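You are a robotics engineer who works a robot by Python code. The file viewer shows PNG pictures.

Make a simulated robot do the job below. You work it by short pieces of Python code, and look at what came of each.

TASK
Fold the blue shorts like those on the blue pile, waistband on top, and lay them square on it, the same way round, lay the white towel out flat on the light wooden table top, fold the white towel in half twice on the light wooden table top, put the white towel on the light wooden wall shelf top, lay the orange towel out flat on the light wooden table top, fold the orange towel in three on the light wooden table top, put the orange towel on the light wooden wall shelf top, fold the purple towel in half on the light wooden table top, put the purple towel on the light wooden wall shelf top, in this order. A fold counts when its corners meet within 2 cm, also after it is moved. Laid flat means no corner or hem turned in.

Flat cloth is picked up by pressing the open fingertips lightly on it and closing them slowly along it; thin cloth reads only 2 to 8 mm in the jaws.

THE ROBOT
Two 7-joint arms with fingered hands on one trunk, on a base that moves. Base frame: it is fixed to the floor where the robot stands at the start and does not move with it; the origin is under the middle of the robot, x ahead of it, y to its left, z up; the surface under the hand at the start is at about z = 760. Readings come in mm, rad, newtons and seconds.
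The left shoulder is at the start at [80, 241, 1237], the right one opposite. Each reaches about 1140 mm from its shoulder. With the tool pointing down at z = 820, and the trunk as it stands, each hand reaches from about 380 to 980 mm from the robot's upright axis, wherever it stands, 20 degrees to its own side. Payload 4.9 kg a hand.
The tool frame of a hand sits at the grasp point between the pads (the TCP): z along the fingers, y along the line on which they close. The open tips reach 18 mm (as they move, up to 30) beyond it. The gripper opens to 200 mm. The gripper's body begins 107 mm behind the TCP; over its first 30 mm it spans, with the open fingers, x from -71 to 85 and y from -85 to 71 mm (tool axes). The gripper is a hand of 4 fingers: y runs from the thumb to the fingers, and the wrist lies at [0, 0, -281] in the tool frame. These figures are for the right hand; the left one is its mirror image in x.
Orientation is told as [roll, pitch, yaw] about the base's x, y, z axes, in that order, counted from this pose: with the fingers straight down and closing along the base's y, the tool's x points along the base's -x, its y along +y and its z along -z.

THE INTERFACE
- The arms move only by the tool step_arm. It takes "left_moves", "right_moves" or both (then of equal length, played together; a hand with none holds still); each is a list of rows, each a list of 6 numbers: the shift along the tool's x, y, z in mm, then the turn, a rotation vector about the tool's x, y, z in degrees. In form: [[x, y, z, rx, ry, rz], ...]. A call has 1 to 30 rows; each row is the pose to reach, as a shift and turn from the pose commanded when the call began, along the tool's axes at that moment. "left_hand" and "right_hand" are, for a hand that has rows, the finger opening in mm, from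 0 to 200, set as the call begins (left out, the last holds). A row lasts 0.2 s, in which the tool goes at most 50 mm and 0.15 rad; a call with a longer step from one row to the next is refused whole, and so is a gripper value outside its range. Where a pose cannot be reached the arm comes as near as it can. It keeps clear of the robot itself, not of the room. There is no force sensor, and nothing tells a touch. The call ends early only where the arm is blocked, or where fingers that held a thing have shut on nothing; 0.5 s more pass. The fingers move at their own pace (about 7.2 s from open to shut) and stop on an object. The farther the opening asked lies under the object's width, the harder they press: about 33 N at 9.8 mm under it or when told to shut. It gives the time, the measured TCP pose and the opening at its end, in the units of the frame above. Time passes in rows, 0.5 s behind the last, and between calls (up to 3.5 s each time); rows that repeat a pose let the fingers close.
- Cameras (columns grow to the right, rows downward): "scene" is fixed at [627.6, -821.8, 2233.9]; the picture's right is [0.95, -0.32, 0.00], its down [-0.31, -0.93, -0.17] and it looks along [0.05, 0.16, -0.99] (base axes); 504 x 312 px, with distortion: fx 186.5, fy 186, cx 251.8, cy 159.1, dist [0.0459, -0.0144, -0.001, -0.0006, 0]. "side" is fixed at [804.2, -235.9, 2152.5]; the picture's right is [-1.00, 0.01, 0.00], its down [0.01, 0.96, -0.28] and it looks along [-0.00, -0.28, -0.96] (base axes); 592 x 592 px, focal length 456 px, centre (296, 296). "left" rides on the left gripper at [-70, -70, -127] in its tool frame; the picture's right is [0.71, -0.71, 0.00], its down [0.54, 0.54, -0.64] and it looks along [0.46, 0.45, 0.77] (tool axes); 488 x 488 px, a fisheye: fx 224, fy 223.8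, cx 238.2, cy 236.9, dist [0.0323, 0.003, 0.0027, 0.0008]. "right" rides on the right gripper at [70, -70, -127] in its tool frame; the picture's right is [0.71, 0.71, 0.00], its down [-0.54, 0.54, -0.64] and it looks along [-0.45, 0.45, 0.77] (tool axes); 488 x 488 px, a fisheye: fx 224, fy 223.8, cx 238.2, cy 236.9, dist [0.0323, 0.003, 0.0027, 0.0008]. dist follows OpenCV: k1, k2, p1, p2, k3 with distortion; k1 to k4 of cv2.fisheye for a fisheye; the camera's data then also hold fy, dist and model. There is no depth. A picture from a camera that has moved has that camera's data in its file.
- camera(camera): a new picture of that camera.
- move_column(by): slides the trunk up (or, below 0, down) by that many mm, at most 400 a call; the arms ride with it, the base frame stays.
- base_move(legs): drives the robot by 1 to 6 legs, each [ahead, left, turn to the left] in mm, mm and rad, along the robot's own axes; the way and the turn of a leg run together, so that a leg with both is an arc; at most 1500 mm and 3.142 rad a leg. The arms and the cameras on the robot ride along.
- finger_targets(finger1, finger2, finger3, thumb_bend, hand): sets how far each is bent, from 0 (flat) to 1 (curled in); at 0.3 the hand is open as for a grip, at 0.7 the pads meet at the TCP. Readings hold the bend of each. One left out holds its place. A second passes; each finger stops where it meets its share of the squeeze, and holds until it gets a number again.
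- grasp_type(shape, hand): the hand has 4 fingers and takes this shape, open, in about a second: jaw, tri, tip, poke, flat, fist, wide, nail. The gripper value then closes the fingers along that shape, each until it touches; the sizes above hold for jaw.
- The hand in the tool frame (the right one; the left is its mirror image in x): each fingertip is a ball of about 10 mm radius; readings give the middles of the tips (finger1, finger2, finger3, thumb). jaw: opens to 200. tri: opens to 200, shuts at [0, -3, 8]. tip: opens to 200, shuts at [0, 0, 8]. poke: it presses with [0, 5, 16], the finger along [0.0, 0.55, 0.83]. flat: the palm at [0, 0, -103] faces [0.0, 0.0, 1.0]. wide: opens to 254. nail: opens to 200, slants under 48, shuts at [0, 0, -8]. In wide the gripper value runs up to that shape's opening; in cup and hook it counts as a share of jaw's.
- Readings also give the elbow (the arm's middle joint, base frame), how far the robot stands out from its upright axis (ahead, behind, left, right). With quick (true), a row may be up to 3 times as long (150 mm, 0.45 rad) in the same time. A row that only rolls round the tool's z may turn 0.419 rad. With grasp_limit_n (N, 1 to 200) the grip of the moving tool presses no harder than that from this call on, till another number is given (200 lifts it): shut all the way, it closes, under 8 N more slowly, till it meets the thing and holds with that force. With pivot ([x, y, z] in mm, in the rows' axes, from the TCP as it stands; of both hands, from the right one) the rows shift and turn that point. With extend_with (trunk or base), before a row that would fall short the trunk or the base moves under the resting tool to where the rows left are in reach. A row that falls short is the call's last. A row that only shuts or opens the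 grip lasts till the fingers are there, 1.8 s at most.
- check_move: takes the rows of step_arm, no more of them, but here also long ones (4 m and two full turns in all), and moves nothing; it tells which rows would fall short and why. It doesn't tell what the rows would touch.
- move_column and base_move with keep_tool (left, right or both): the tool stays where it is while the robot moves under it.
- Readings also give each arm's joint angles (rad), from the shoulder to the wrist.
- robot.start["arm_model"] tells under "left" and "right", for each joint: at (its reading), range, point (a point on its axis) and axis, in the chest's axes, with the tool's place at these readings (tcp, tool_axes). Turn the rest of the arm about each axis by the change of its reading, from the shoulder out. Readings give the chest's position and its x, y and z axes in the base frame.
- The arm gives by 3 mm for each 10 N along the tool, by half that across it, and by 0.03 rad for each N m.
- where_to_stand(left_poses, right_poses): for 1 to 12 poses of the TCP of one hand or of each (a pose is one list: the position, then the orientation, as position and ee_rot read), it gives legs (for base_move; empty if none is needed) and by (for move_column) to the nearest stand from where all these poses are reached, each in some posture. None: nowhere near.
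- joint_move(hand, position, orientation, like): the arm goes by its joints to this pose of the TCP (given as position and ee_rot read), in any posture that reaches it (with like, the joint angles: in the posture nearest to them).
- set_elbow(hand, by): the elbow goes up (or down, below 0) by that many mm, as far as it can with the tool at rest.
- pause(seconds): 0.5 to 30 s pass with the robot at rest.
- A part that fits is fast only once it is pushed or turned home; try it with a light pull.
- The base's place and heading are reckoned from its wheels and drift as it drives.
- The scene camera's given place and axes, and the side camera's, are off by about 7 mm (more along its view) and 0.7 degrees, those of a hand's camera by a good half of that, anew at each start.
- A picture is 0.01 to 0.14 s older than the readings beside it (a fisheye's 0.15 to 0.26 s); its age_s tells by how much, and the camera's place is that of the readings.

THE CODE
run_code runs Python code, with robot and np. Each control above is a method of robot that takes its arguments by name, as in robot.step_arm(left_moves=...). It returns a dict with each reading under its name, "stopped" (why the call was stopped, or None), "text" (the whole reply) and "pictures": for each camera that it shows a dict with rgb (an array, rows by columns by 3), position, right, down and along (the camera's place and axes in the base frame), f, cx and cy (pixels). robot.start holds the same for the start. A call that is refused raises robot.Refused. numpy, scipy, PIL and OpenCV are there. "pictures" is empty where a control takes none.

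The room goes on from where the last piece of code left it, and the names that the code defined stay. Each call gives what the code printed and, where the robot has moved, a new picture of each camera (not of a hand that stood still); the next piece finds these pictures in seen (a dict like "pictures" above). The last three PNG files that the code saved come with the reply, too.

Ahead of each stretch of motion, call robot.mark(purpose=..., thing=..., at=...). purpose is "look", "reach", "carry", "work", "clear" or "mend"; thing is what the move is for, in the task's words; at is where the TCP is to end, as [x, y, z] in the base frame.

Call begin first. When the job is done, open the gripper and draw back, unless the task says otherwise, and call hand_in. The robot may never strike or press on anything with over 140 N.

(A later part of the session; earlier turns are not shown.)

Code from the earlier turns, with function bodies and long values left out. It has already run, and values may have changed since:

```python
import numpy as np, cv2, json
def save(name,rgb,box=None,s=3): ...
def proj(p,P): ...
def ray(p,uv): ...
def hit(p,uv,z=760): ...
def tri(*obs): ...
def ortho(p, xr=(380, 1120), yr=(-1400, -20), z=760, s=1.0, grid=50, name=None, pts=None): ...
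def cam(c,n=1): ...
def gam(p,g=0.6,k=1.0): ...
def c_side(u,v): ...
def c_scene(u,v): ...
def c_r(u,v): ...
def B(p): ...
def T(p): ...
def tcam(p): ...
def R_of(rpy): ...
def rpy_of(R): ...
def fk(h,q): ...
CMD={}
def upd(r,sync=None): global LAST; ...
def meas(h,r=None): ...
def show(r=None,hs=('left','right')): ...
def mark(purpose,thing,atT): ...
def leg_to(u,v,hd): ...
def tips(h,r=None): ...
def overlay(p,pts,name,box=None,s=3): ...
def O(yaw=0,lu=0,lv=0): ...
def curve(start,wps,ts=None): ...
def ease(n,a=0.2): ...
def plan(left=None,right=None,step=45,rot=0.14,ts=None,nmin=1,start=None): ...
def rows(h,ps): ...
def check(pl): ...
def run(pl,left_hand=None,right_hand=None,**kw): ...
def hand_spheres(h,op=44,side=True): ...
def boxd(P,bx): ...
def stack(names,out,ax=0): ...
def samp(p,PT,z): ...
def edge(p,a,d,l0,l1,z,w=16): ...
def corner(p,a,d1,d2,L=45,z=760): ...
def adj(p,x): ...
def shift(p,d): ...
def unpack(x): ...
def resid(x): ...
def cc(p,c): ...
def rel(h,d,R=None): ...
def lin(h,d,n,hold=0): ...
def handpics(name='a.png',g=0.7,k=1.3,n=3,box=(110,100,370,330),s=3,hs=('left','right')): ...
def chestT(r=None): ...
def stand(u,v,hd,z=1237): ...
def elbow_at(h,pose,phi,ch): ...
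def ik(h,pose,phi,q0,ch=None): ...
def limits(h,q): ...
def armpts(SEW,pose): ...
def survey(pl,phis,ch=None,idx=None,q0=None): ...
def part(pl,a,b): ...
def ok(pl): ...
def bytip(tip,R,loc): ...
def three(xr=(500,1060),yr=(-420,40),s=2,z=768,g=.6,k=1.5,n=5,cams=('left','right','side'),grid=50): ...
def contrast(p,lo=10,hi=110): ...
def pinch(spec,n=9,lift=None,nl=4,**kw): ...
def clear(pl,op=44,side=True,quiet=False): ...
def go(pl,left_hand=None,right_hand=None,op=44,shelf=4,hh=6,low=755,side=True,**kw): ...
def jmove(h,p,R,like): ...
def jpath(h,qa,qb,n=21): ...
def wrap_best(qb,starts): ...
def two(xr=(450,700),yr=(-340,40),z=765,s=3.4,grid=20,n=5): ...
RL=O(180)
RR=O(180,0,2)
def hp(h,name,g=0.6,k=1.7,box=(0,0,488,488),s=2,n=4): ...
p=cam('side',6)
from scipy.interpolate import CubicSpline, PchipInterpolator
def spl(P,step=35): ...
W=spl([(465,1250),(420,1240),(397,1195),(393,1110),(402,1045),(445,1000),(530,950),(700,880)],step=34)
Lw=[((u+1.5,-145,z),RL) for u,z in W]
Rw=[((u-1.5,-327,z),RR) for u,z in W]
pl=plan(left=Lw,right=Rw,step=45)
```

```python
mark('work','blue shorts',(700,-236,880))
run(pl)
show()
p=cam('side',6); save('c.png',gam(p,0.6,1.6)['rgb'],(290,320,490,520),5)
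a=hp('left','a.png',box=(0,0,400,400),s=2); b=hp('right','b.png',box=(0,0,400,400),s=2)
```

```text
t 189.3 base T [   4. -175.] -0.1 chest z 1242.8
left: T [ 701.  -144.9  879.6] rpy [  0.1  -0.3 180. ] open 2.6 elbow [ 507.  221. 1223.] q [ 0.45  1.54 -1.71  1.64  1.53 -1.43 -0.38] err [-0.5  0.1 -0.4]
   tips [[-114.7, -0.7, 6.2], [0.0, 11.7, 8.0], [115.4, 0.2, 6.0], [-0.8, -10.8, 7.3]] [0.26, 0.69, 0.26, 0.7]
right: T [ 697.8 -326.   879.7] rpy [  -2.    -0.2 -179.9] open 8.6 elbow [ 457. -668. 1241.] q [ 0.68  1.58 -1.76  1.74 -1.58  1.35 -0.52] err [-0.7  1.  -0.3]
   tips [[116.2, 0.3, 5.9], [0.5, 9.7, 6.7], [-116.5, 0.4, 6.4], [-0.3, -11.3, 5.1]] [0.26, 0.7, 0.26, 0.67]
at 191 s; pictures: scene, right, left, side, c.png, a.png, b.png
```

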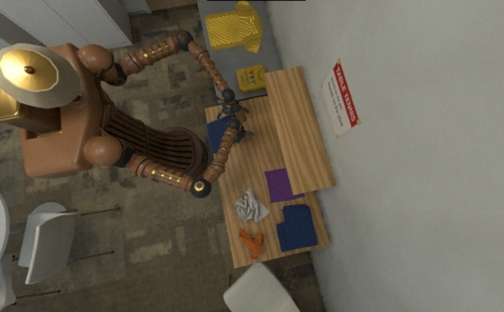

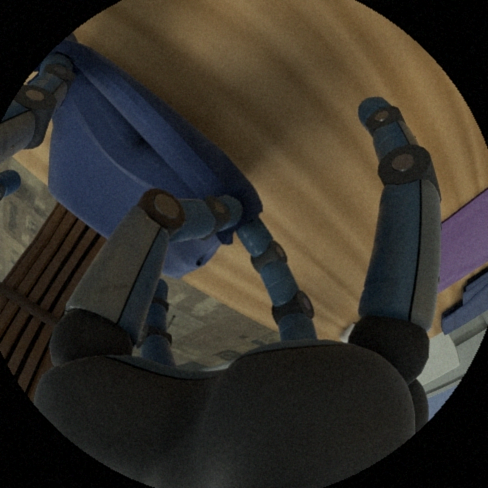

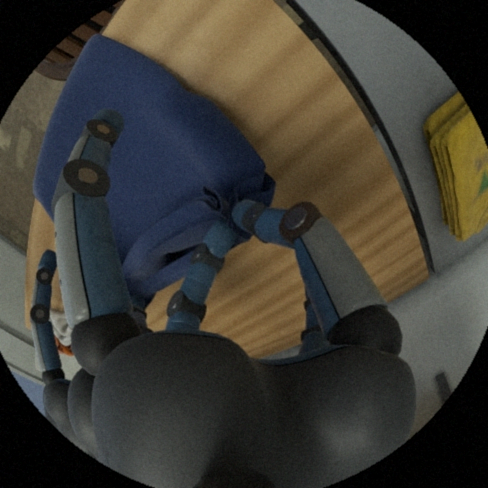

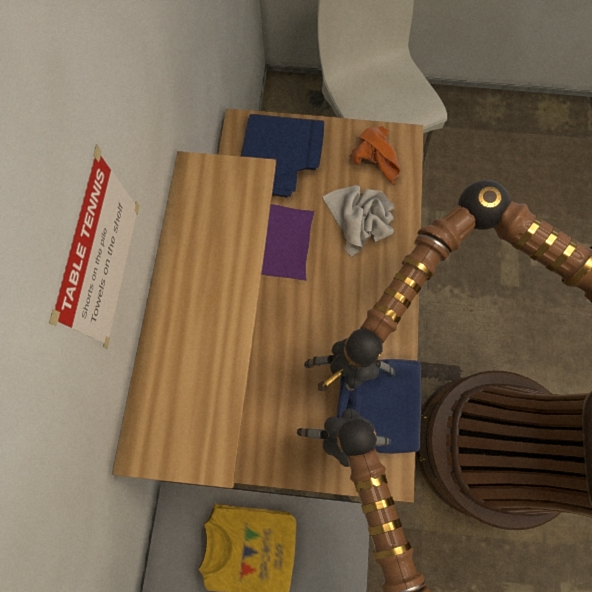

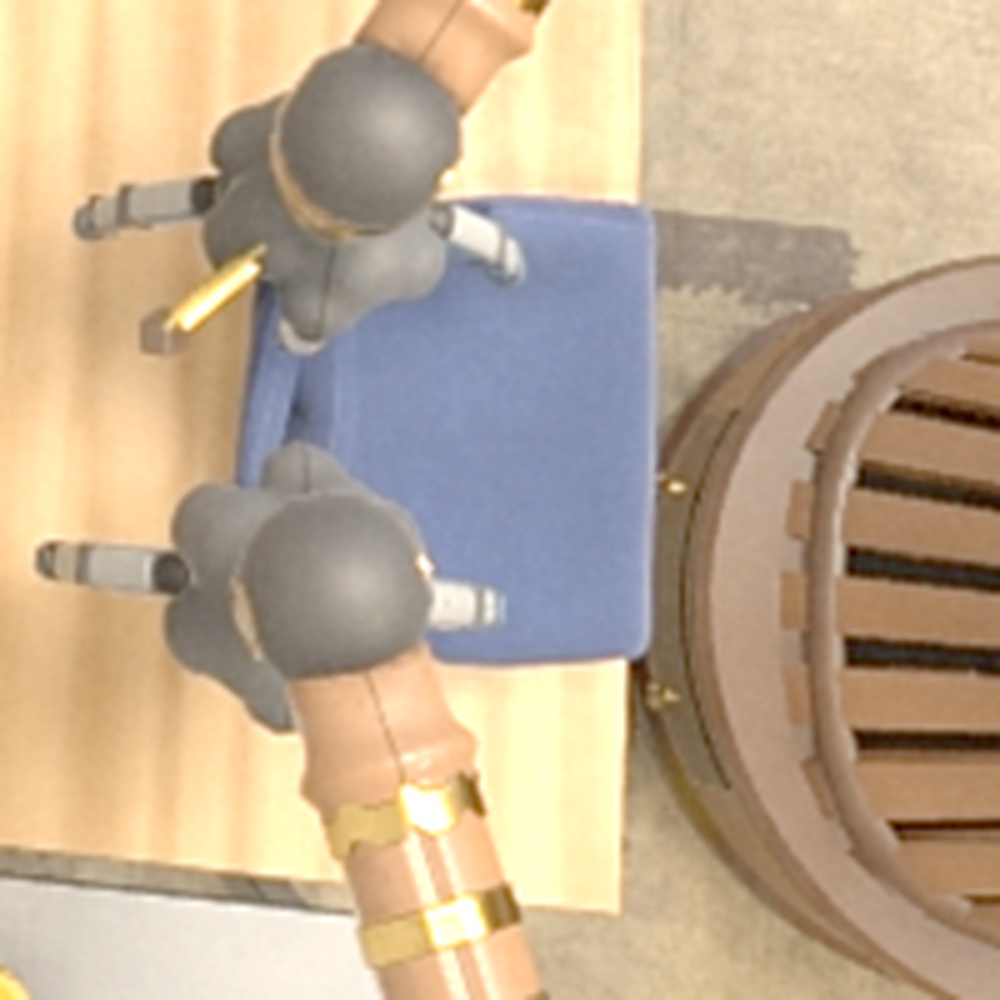

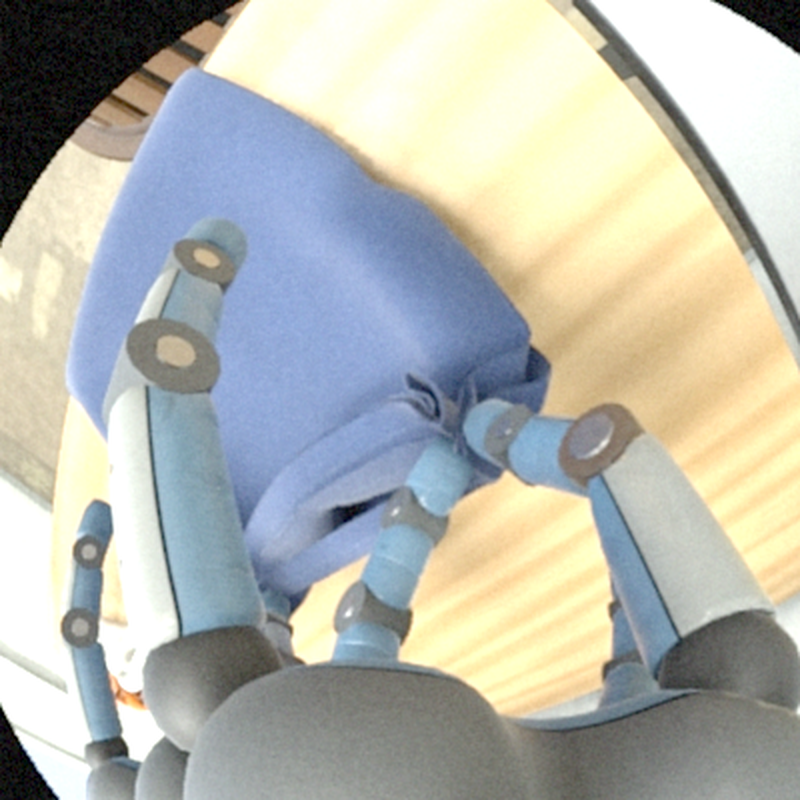

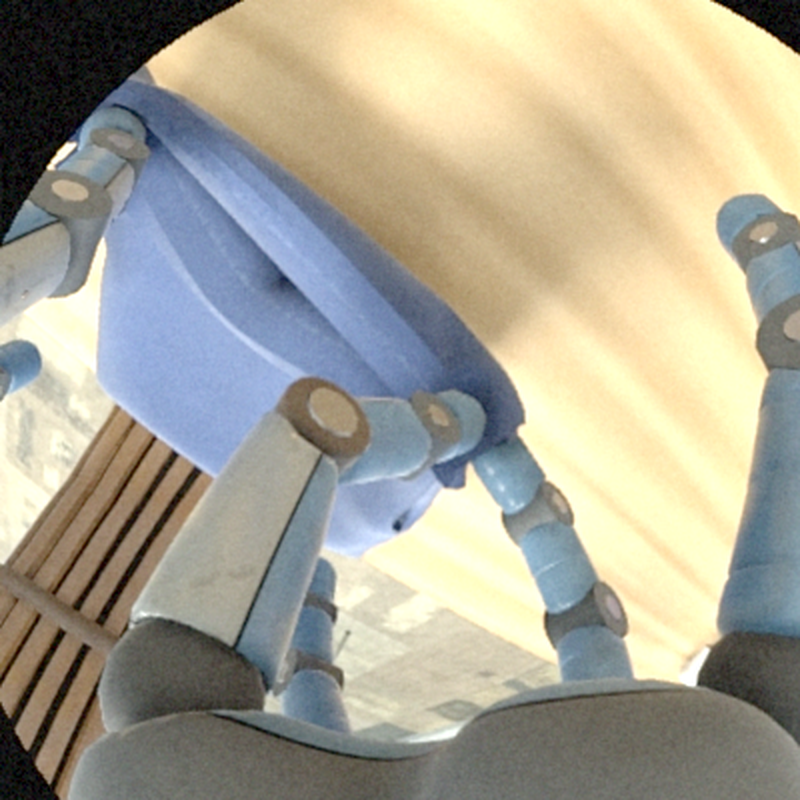

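```python
mark('work','blue shorts',(925,-236,830))
RL2=O(180,6,0);RR2=O(180,6,2)
pl=plan(left=[((820,-145,845),O(180,3,0)),((926,-145,828),RL2)],right=[((817,-327,845),O(180,3,2)),((923,-327,828),RR2)],step=28)
go(pl)
show()
three(xr=(400,1060),yr=(-460,-20),s=1.4,z=765,g=0.55,k=1.6,cams=('left','right','side'))
```

```text
rows 10 lshelf=5@9 lwall=120@9 llow=810@9 rshelf=8@9 rwall=123@9 rlow=809@9 hh=43@9
t 193.4 base T [   4. -175.] -0.1 chest z 1244.3
left: T [ 926.5 -145.2  827.6] rpy [  0.    5.4 179.8] open 2.6 elbow [ 531.   47. 1181.] q [ 0.06  1.44 -1.66  0.64  1.51 -1.32 -0.97] err [ 0.5 -0.2 -0.4]
   tips [[-114.7, -0.7, 6.2], [0.0, 11.7, 8.0], [115.4, 0.2, 6.0], [-0.8, -10.8, 7.3]] [0.26, 0.69, 0.26, 0.7]
right: T [ 922.9 -327.1  828.2] rpy [  -2.     5.7 -179.9] open 8.6 elbow [ 520. -514. 1191.] q [ 0.31  1.47 -1.74  0.86 -1.57  1.27 -1.01] err [-0.1 -0.1  0.2]
   tips [[116.2, 0.3, 5.9], [0.5, 9.7, 6.7], [-116.5, 0.4, 6.4], [-0.3, -11.3, 5.1]] [0.26, 0.7, 0.26, 0.67]
at 194 s; pictures: scene, right, left, side, a.png, b.png, c.png
```

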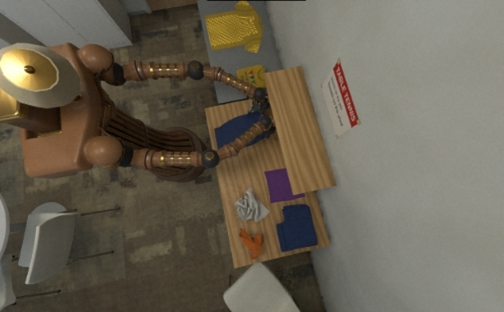

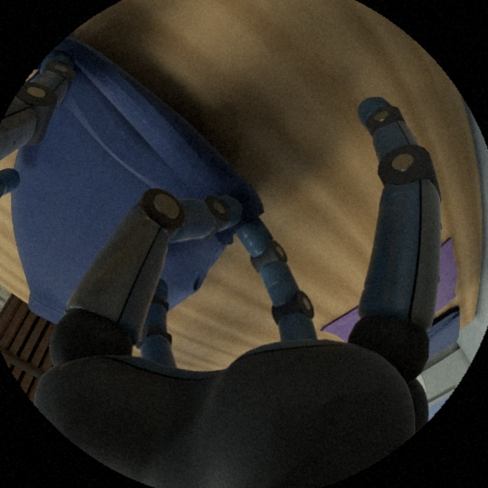

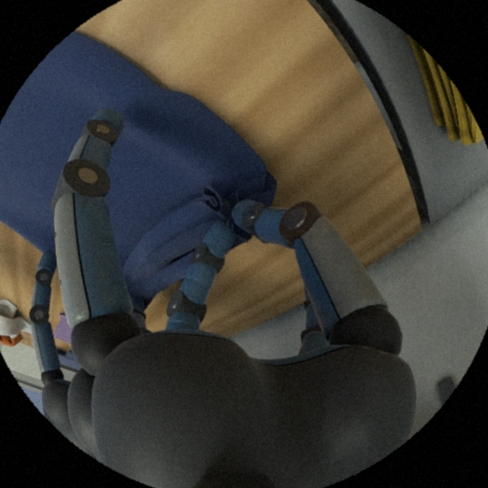

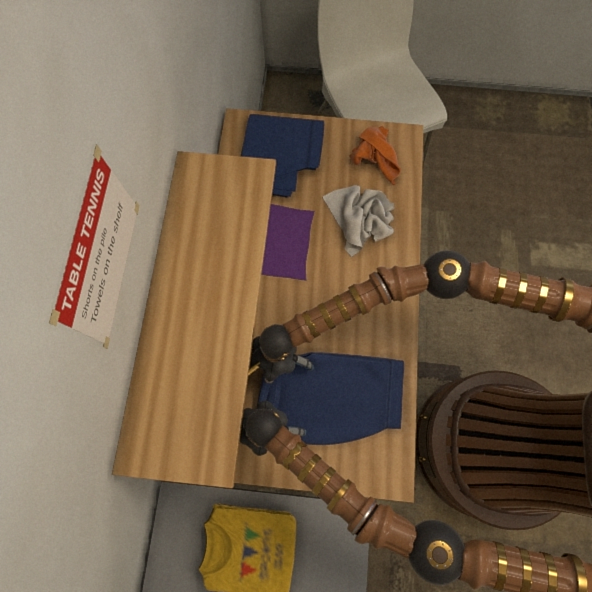

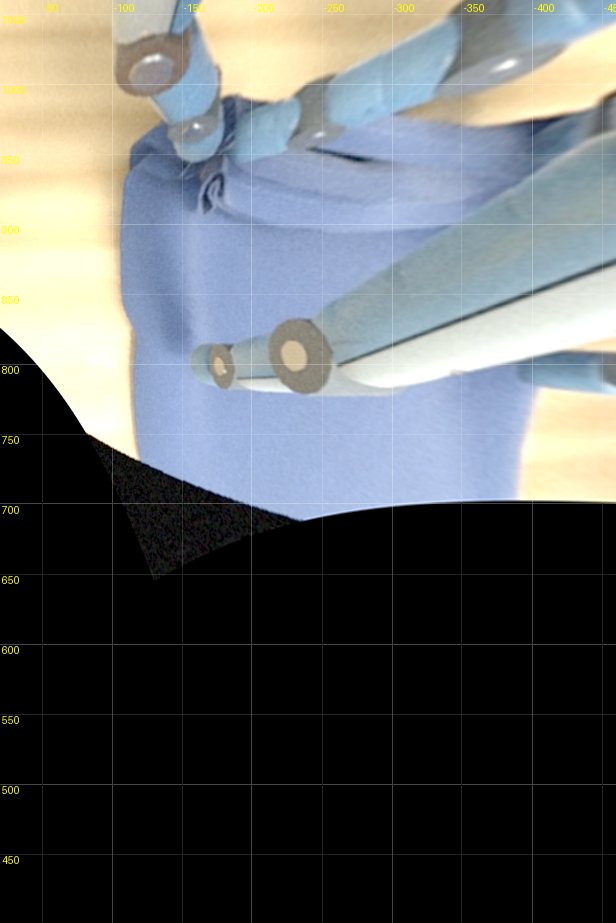

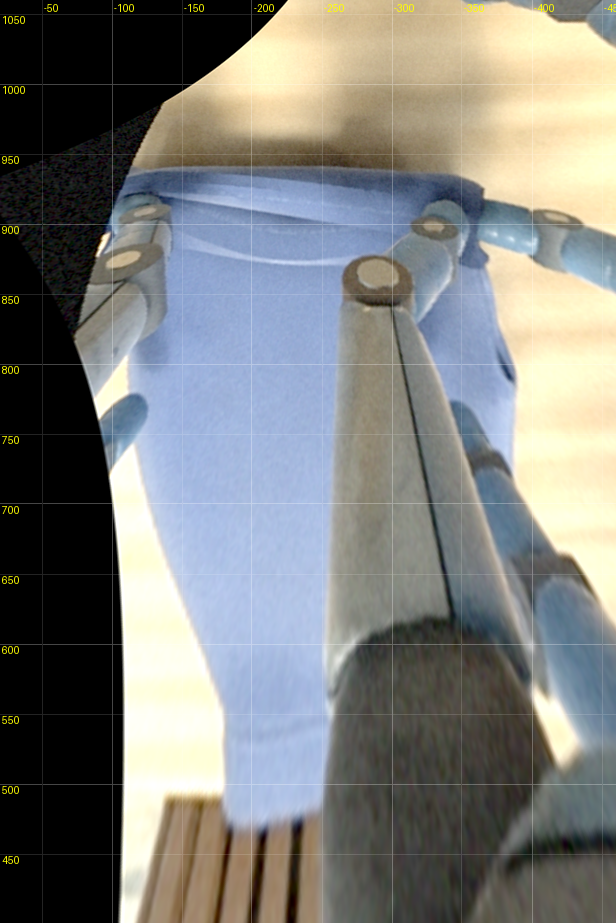

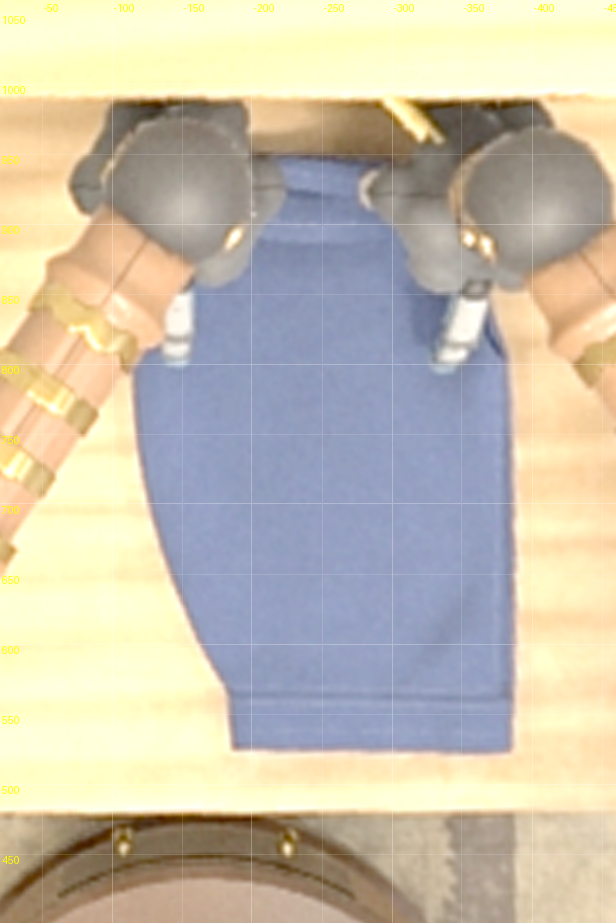

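```python
mark('clear','blue shorts',(880,-236,880))
pL=CMD['left'][0].copy(); pR=CMD['right'][0].copy()
Lw=[(pL+np.array([0.3*i,0.6*i,1.0*i]),RL2) for i in range(1,8)]
Rw=[(pR+np.array([0.3*i,-0.6*i,1.0*i]),RR2) for i in range(1,8)]
pl=plan(left=Lw,right=Rw,step=1.25)
try:
    go(pl,left_hand=46,right_hand=46,shelf=2)
except Exception as e: print('EXC',e)
show()
two(xr=(700,1060),yr=(-460,-40),s=2.2)
```

```text
rows 9 lshelf=3@7 lwall=118@6 llow=810@0 rshelf=6@7 rwall=121@6 rlow=809@0 hh=43@0
t 197.0 base T [   4. -175.] -0.1 chest z 1244.3
left: T [ 928.5 -141.   834.5] rpy [  0.    5.9 179.9] open 45.8 elbow [ 531.   55. 1184.] q [ 0.07  1.44 -1.66  0.66  1.5  -1.32 -0.96] err [ 0.4 -0.2 -0.5]
   tips [[-146.0, -0.6, -13.2], [0.2, 33.0, 8.1], [146.2, 0.2, -13.1], [0.5, -32.7, 8.0]] [0.0, 0.61, 0.0, 0.6]
right: T [ 925.1 -330.9  835.8] rpy [  -1.9    5.9 -179.9] open 47.7 elbow [ 520. -516. 1195.] q [ 0.31  1.48 -1.73  0.86 -1.57  1.28 -1.02] err [-0.   0.3  0.8]
   tips [[146.1, -0.7, -13.0], [-0.2, 34.3, 8.2], [-145.7, 0.2, -12.3], [0.3, -33.1, 7.7]] [0.0, 0.61, 0.0, 0.6]
at 197 s; pictures: scene, right, left, side, a.png, b.png
```

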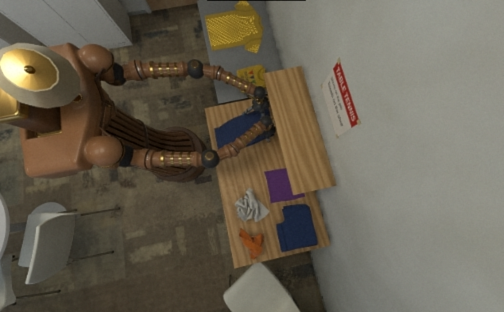

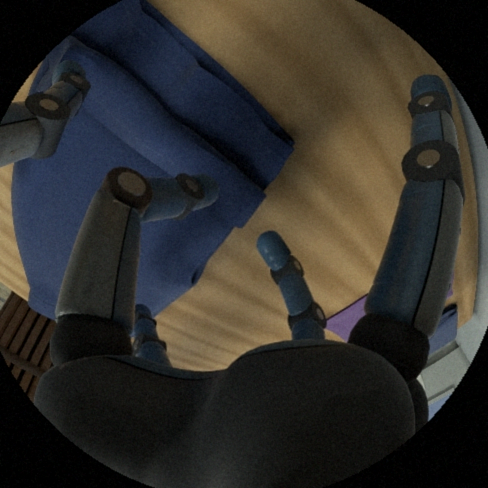

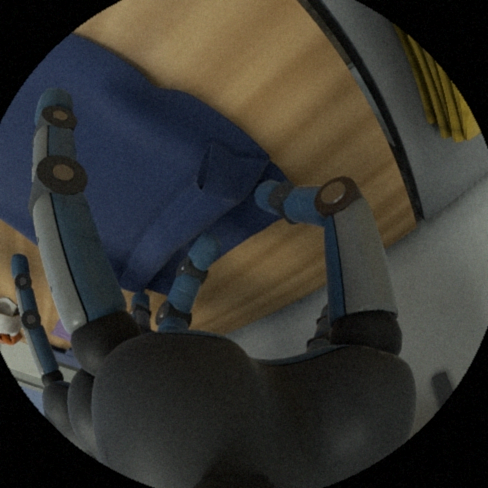

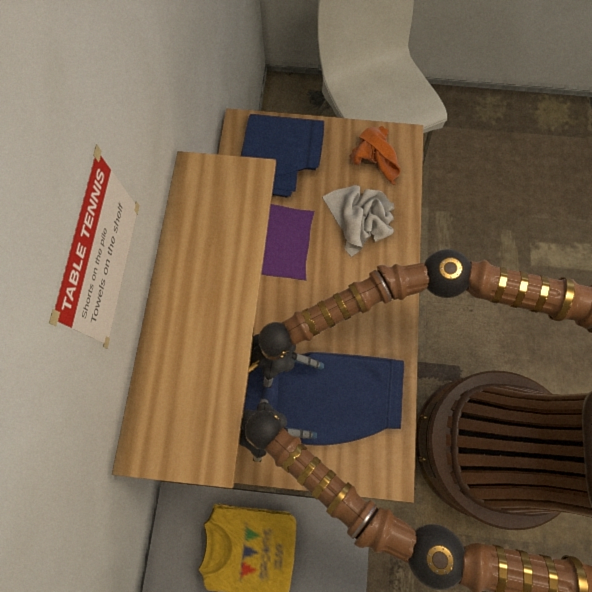

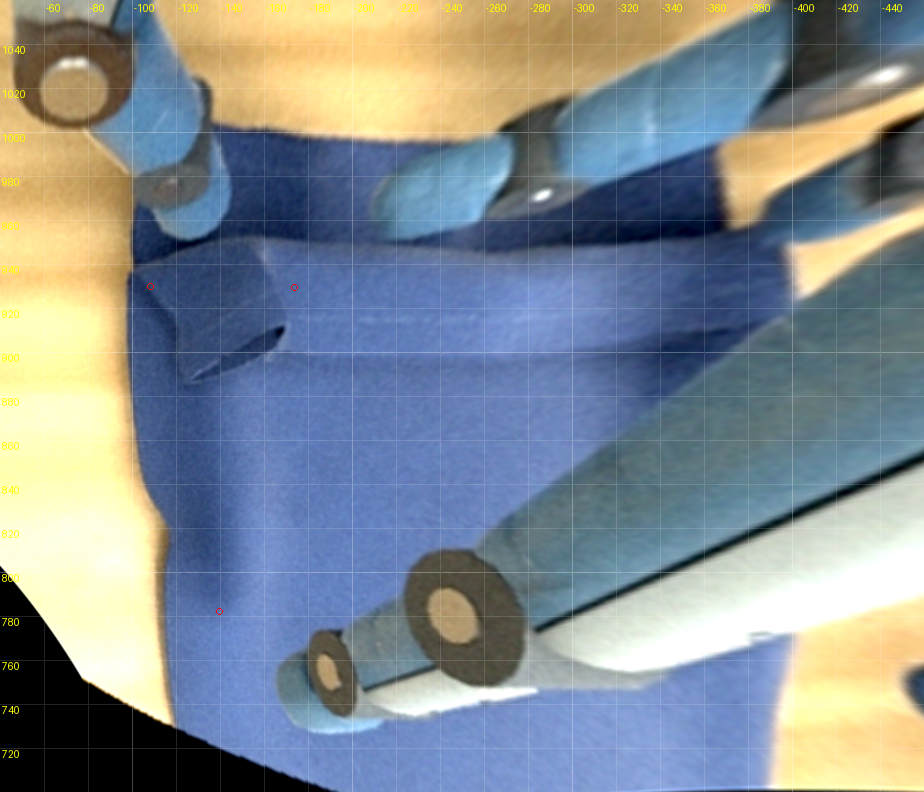

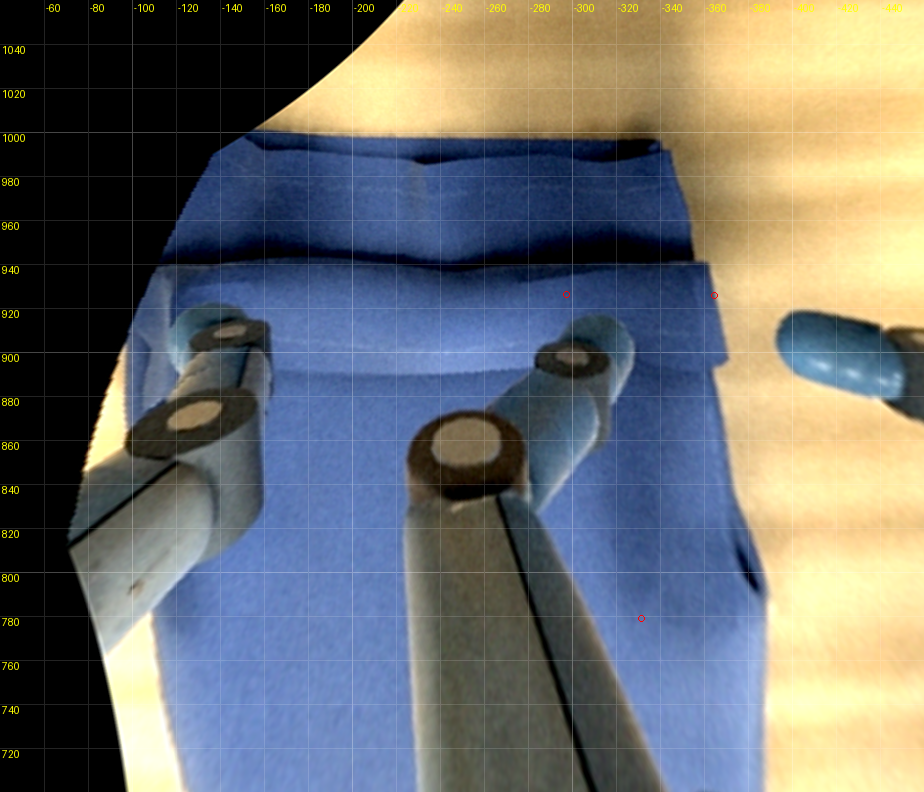

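```python
mark('reach','blue shorts',(797,-250,880))
pl=plan(left=[((880,-125,870),O(170,4,0)),((797,-112,890),O(99))],right=[((877,-350,870),O(170,4,0)),((797,-382,890),O(99))],step=40,rot=.14)
go(pl,left_hand=62,right_hand=62,op=62,shelf=2)
show()
three(xr=(480,1040),yr=(-440,-50),s=1.7,z=765,g=0.55,k=1.6,cams=('left','right','side'))
```

```text
rows 13 lshelf=15@0 lwall=132@0 llow=828@0 rshelf=18@0 rwall=135@0 rlow=826@0 hh=21@12
t 200.1 base T [   4. -175.] -0.1 chest z 1240.4
left: T [ 795.7 -111.3  890.5] rpy [ 0.  -0.1 99.1] open 61.4 elbow [ 516.  198. 1227.] q [ 0.39  1.55 -1.69  1.34  1.57 -1.44 -2.04] err [-1.3  0.7  0.5]
   tips [[-146.0, -0.6, -13.2], [0.0, 41.0, 8.6], [146.2, 0.2, -13.1], [-1.2, -40.5, 7.3]] [0.0, 0.58, 0.0, 0.57]
right: T [ 795.6 -381.5  891.3] rpy [ 0.   0.1 98.9] open 62.4 elbow [ 475. -641. 1248.] q [ 0.61  1.61 -1.76  1.42 -1.52  1.39  0.64] err [-1.4  0.5  1.3]
   tips [[146.1, -0.7, -13.0], [0.1, 40.2, 7.4], [-145.7, 0.2, -12.3], [-0.1, -40.7, 7.6]] [0.0, 0.58, 0.0, 0.57]
at 200 s; pictures: scene, right, left, side, a.png, b.png, c.png
```

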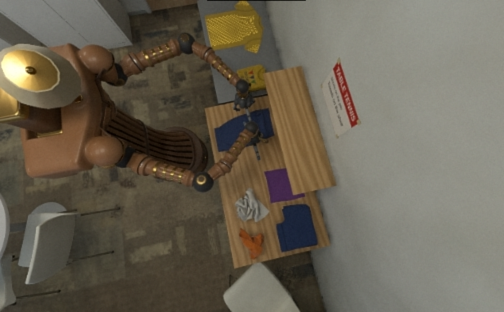

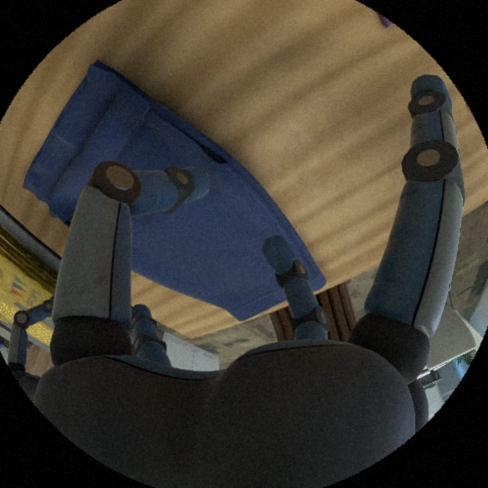

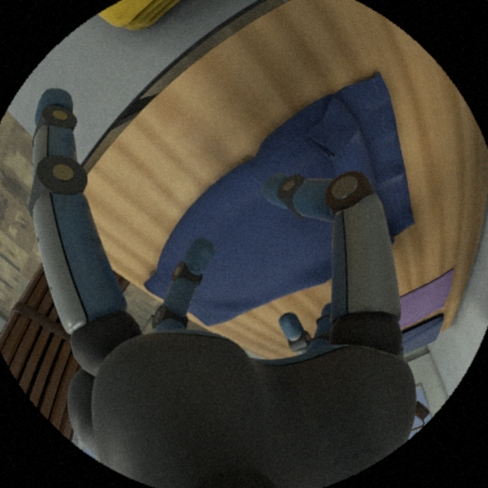

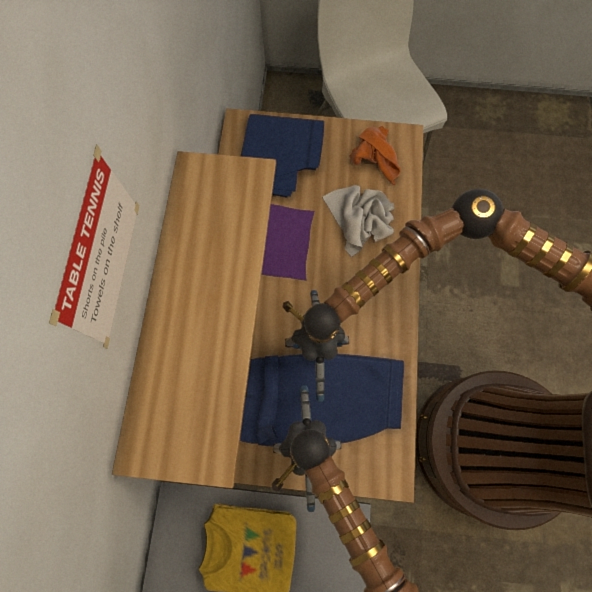

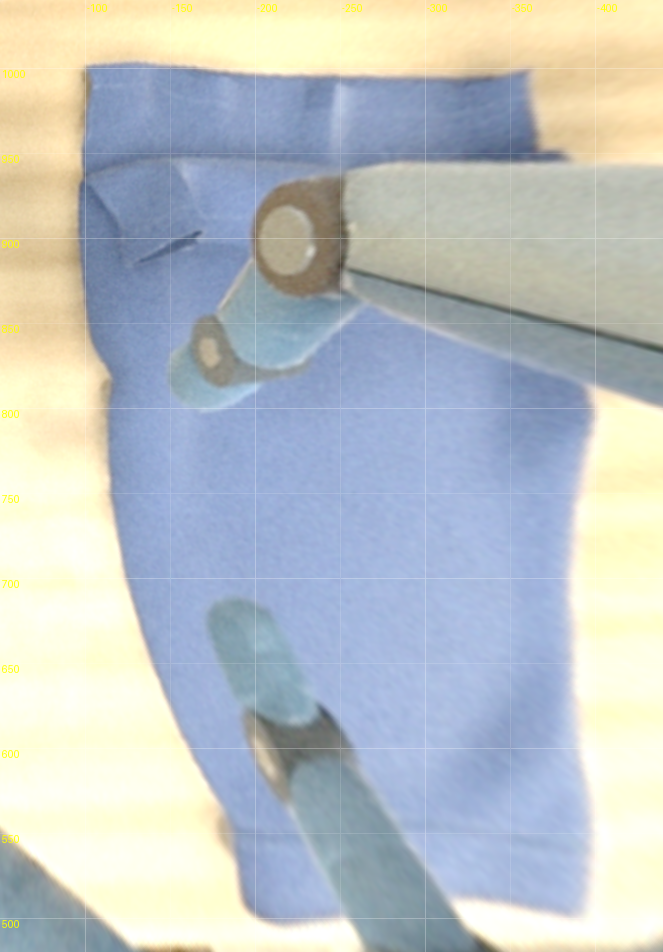

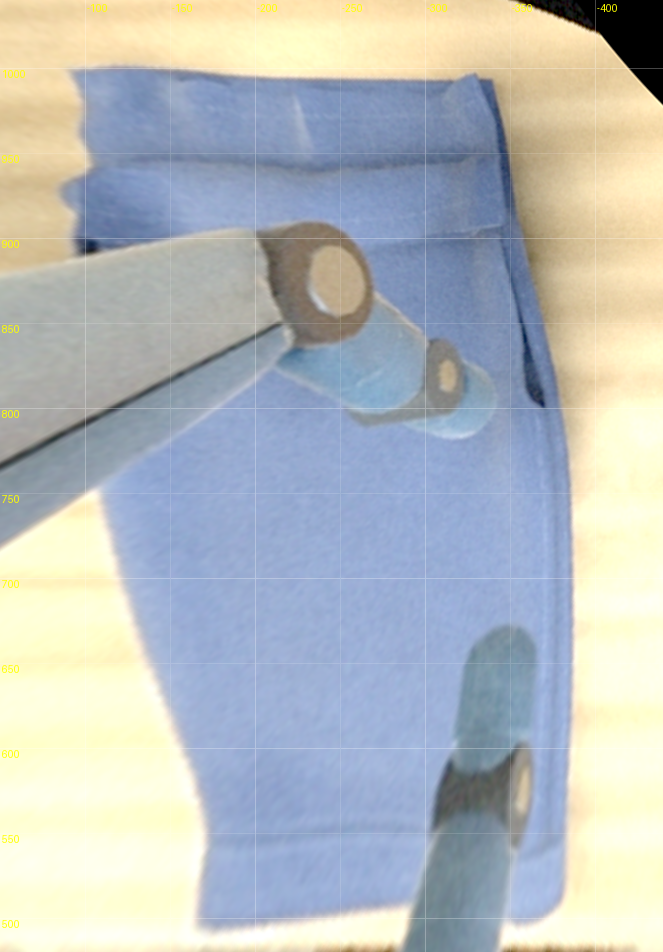

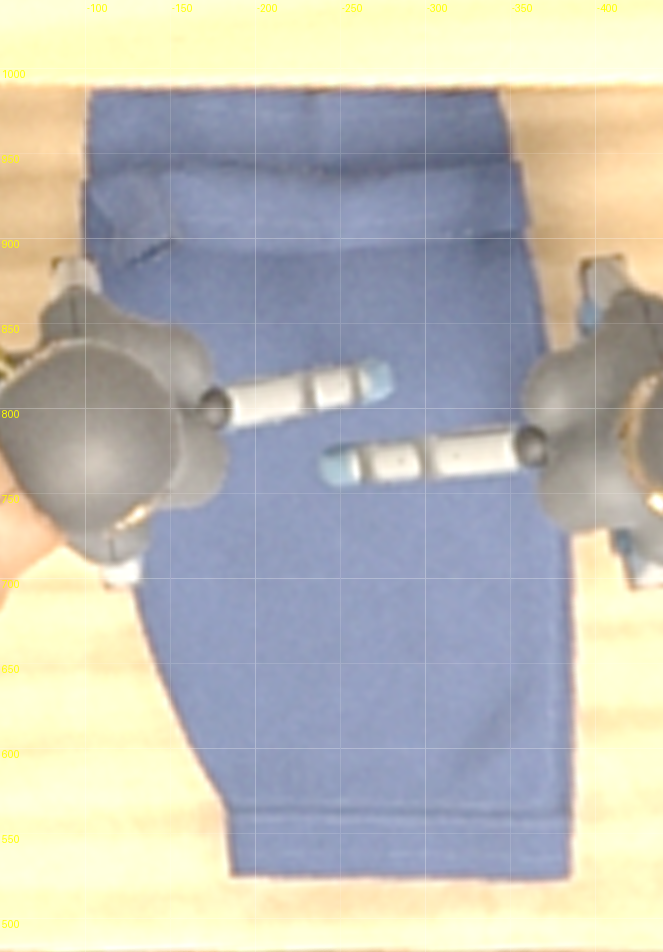

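```python
pl_=cam('left',10); pr=cam('right',10)
save('a.png',contrast(pl_,10,90)['rgb'] if isinstance(contrast(pl_,10,90),dict) else contrast(pl_,10,90),(130,170,250,330),7)
save('b.png',contrast(pl_,10,90)['rgb'],(210,60,420,240),5)
save('c.png',contrast(pr,10,90)['rgb'],(70,50,340,330),4)
```

```text
at 200 s; pictures: a.png, b.png, c.png
```

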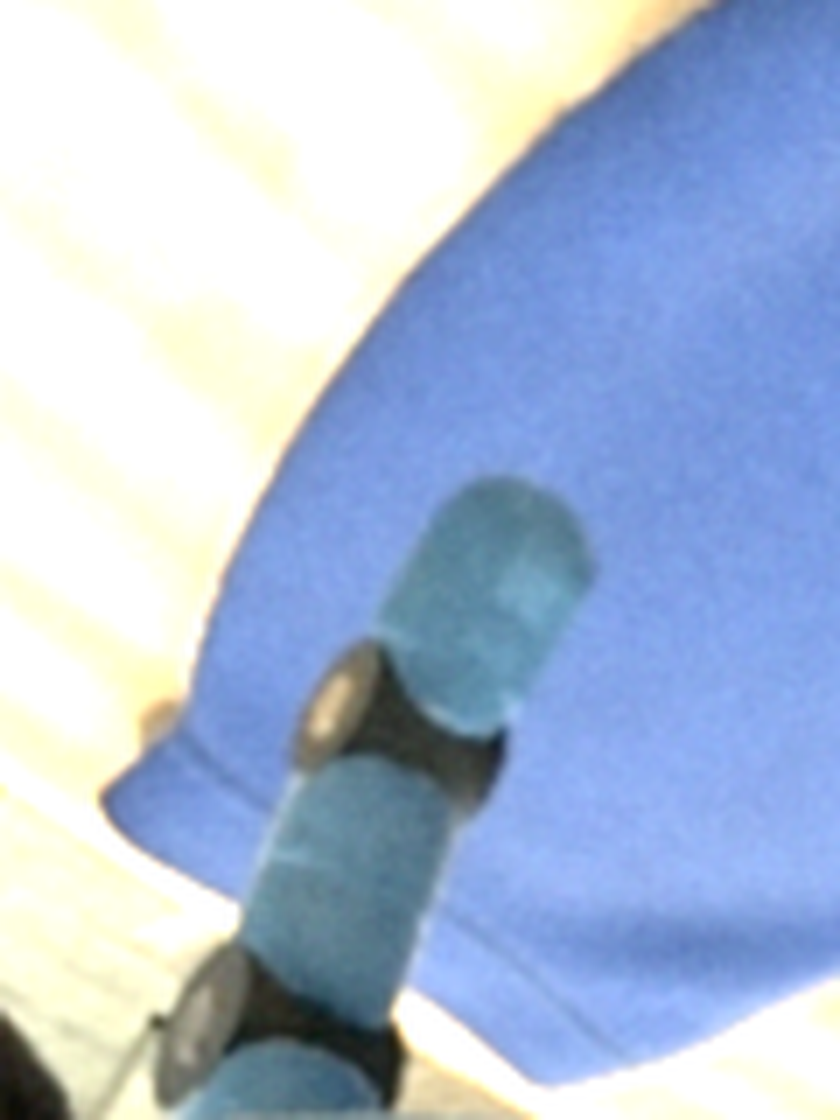

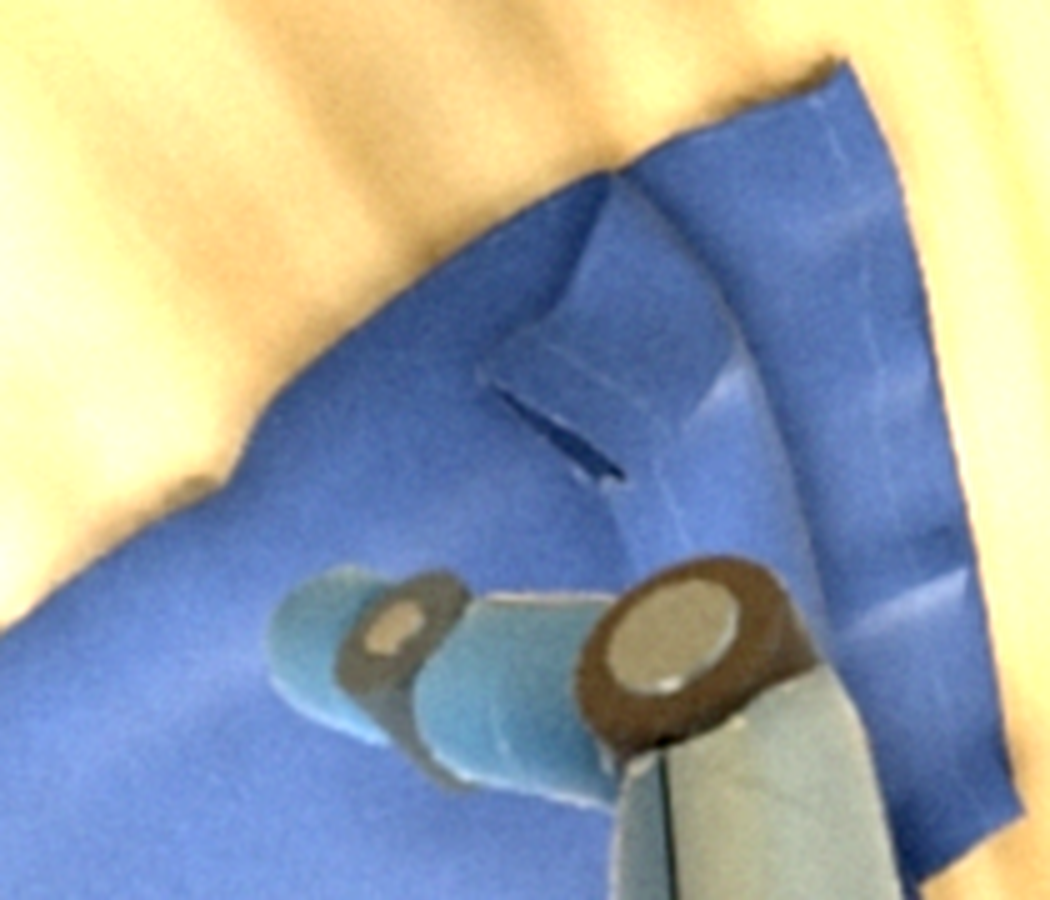

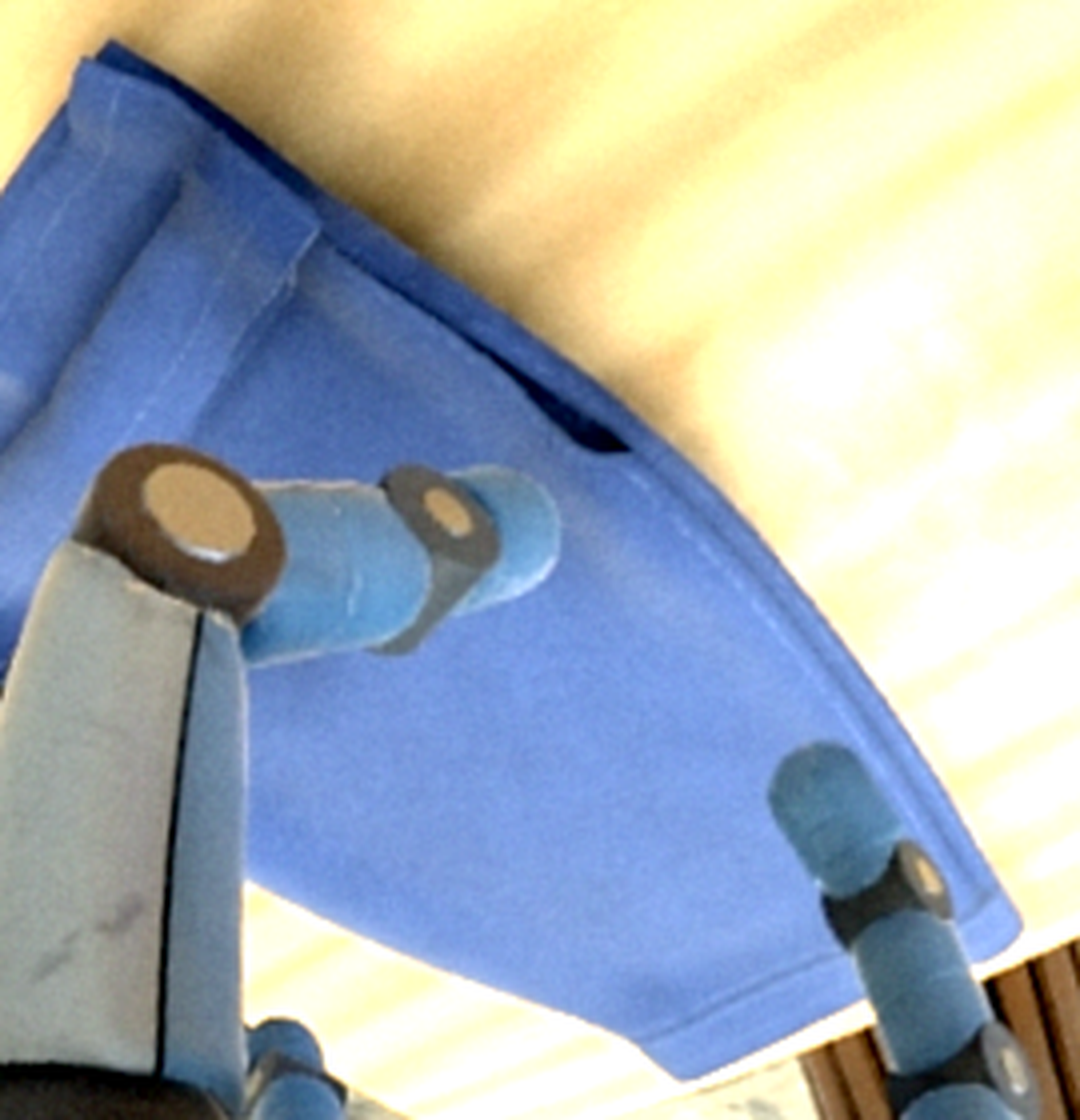

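```python
ps=cam('side',24); pc=cam('scene',24)
cs=cc(ps,'side'); cn=cc(pc,'scene')
ortho(contrast(cs,15,95),xr=(780,1160),yr=(-1270,-860),z=780,s=2.6,grid=20,name='a.png')
ortho(contrast(cn,10,95),xr=(780,1160),yr=(-1270,-860),z=780,s=2.6,grid=20,name='b.png')
save('c.png',contrast(ps,15,95)['rgb'],(230,100,340,210),9)
```

```text
at 200 s; pictures: a.png, b.png, c.png
```

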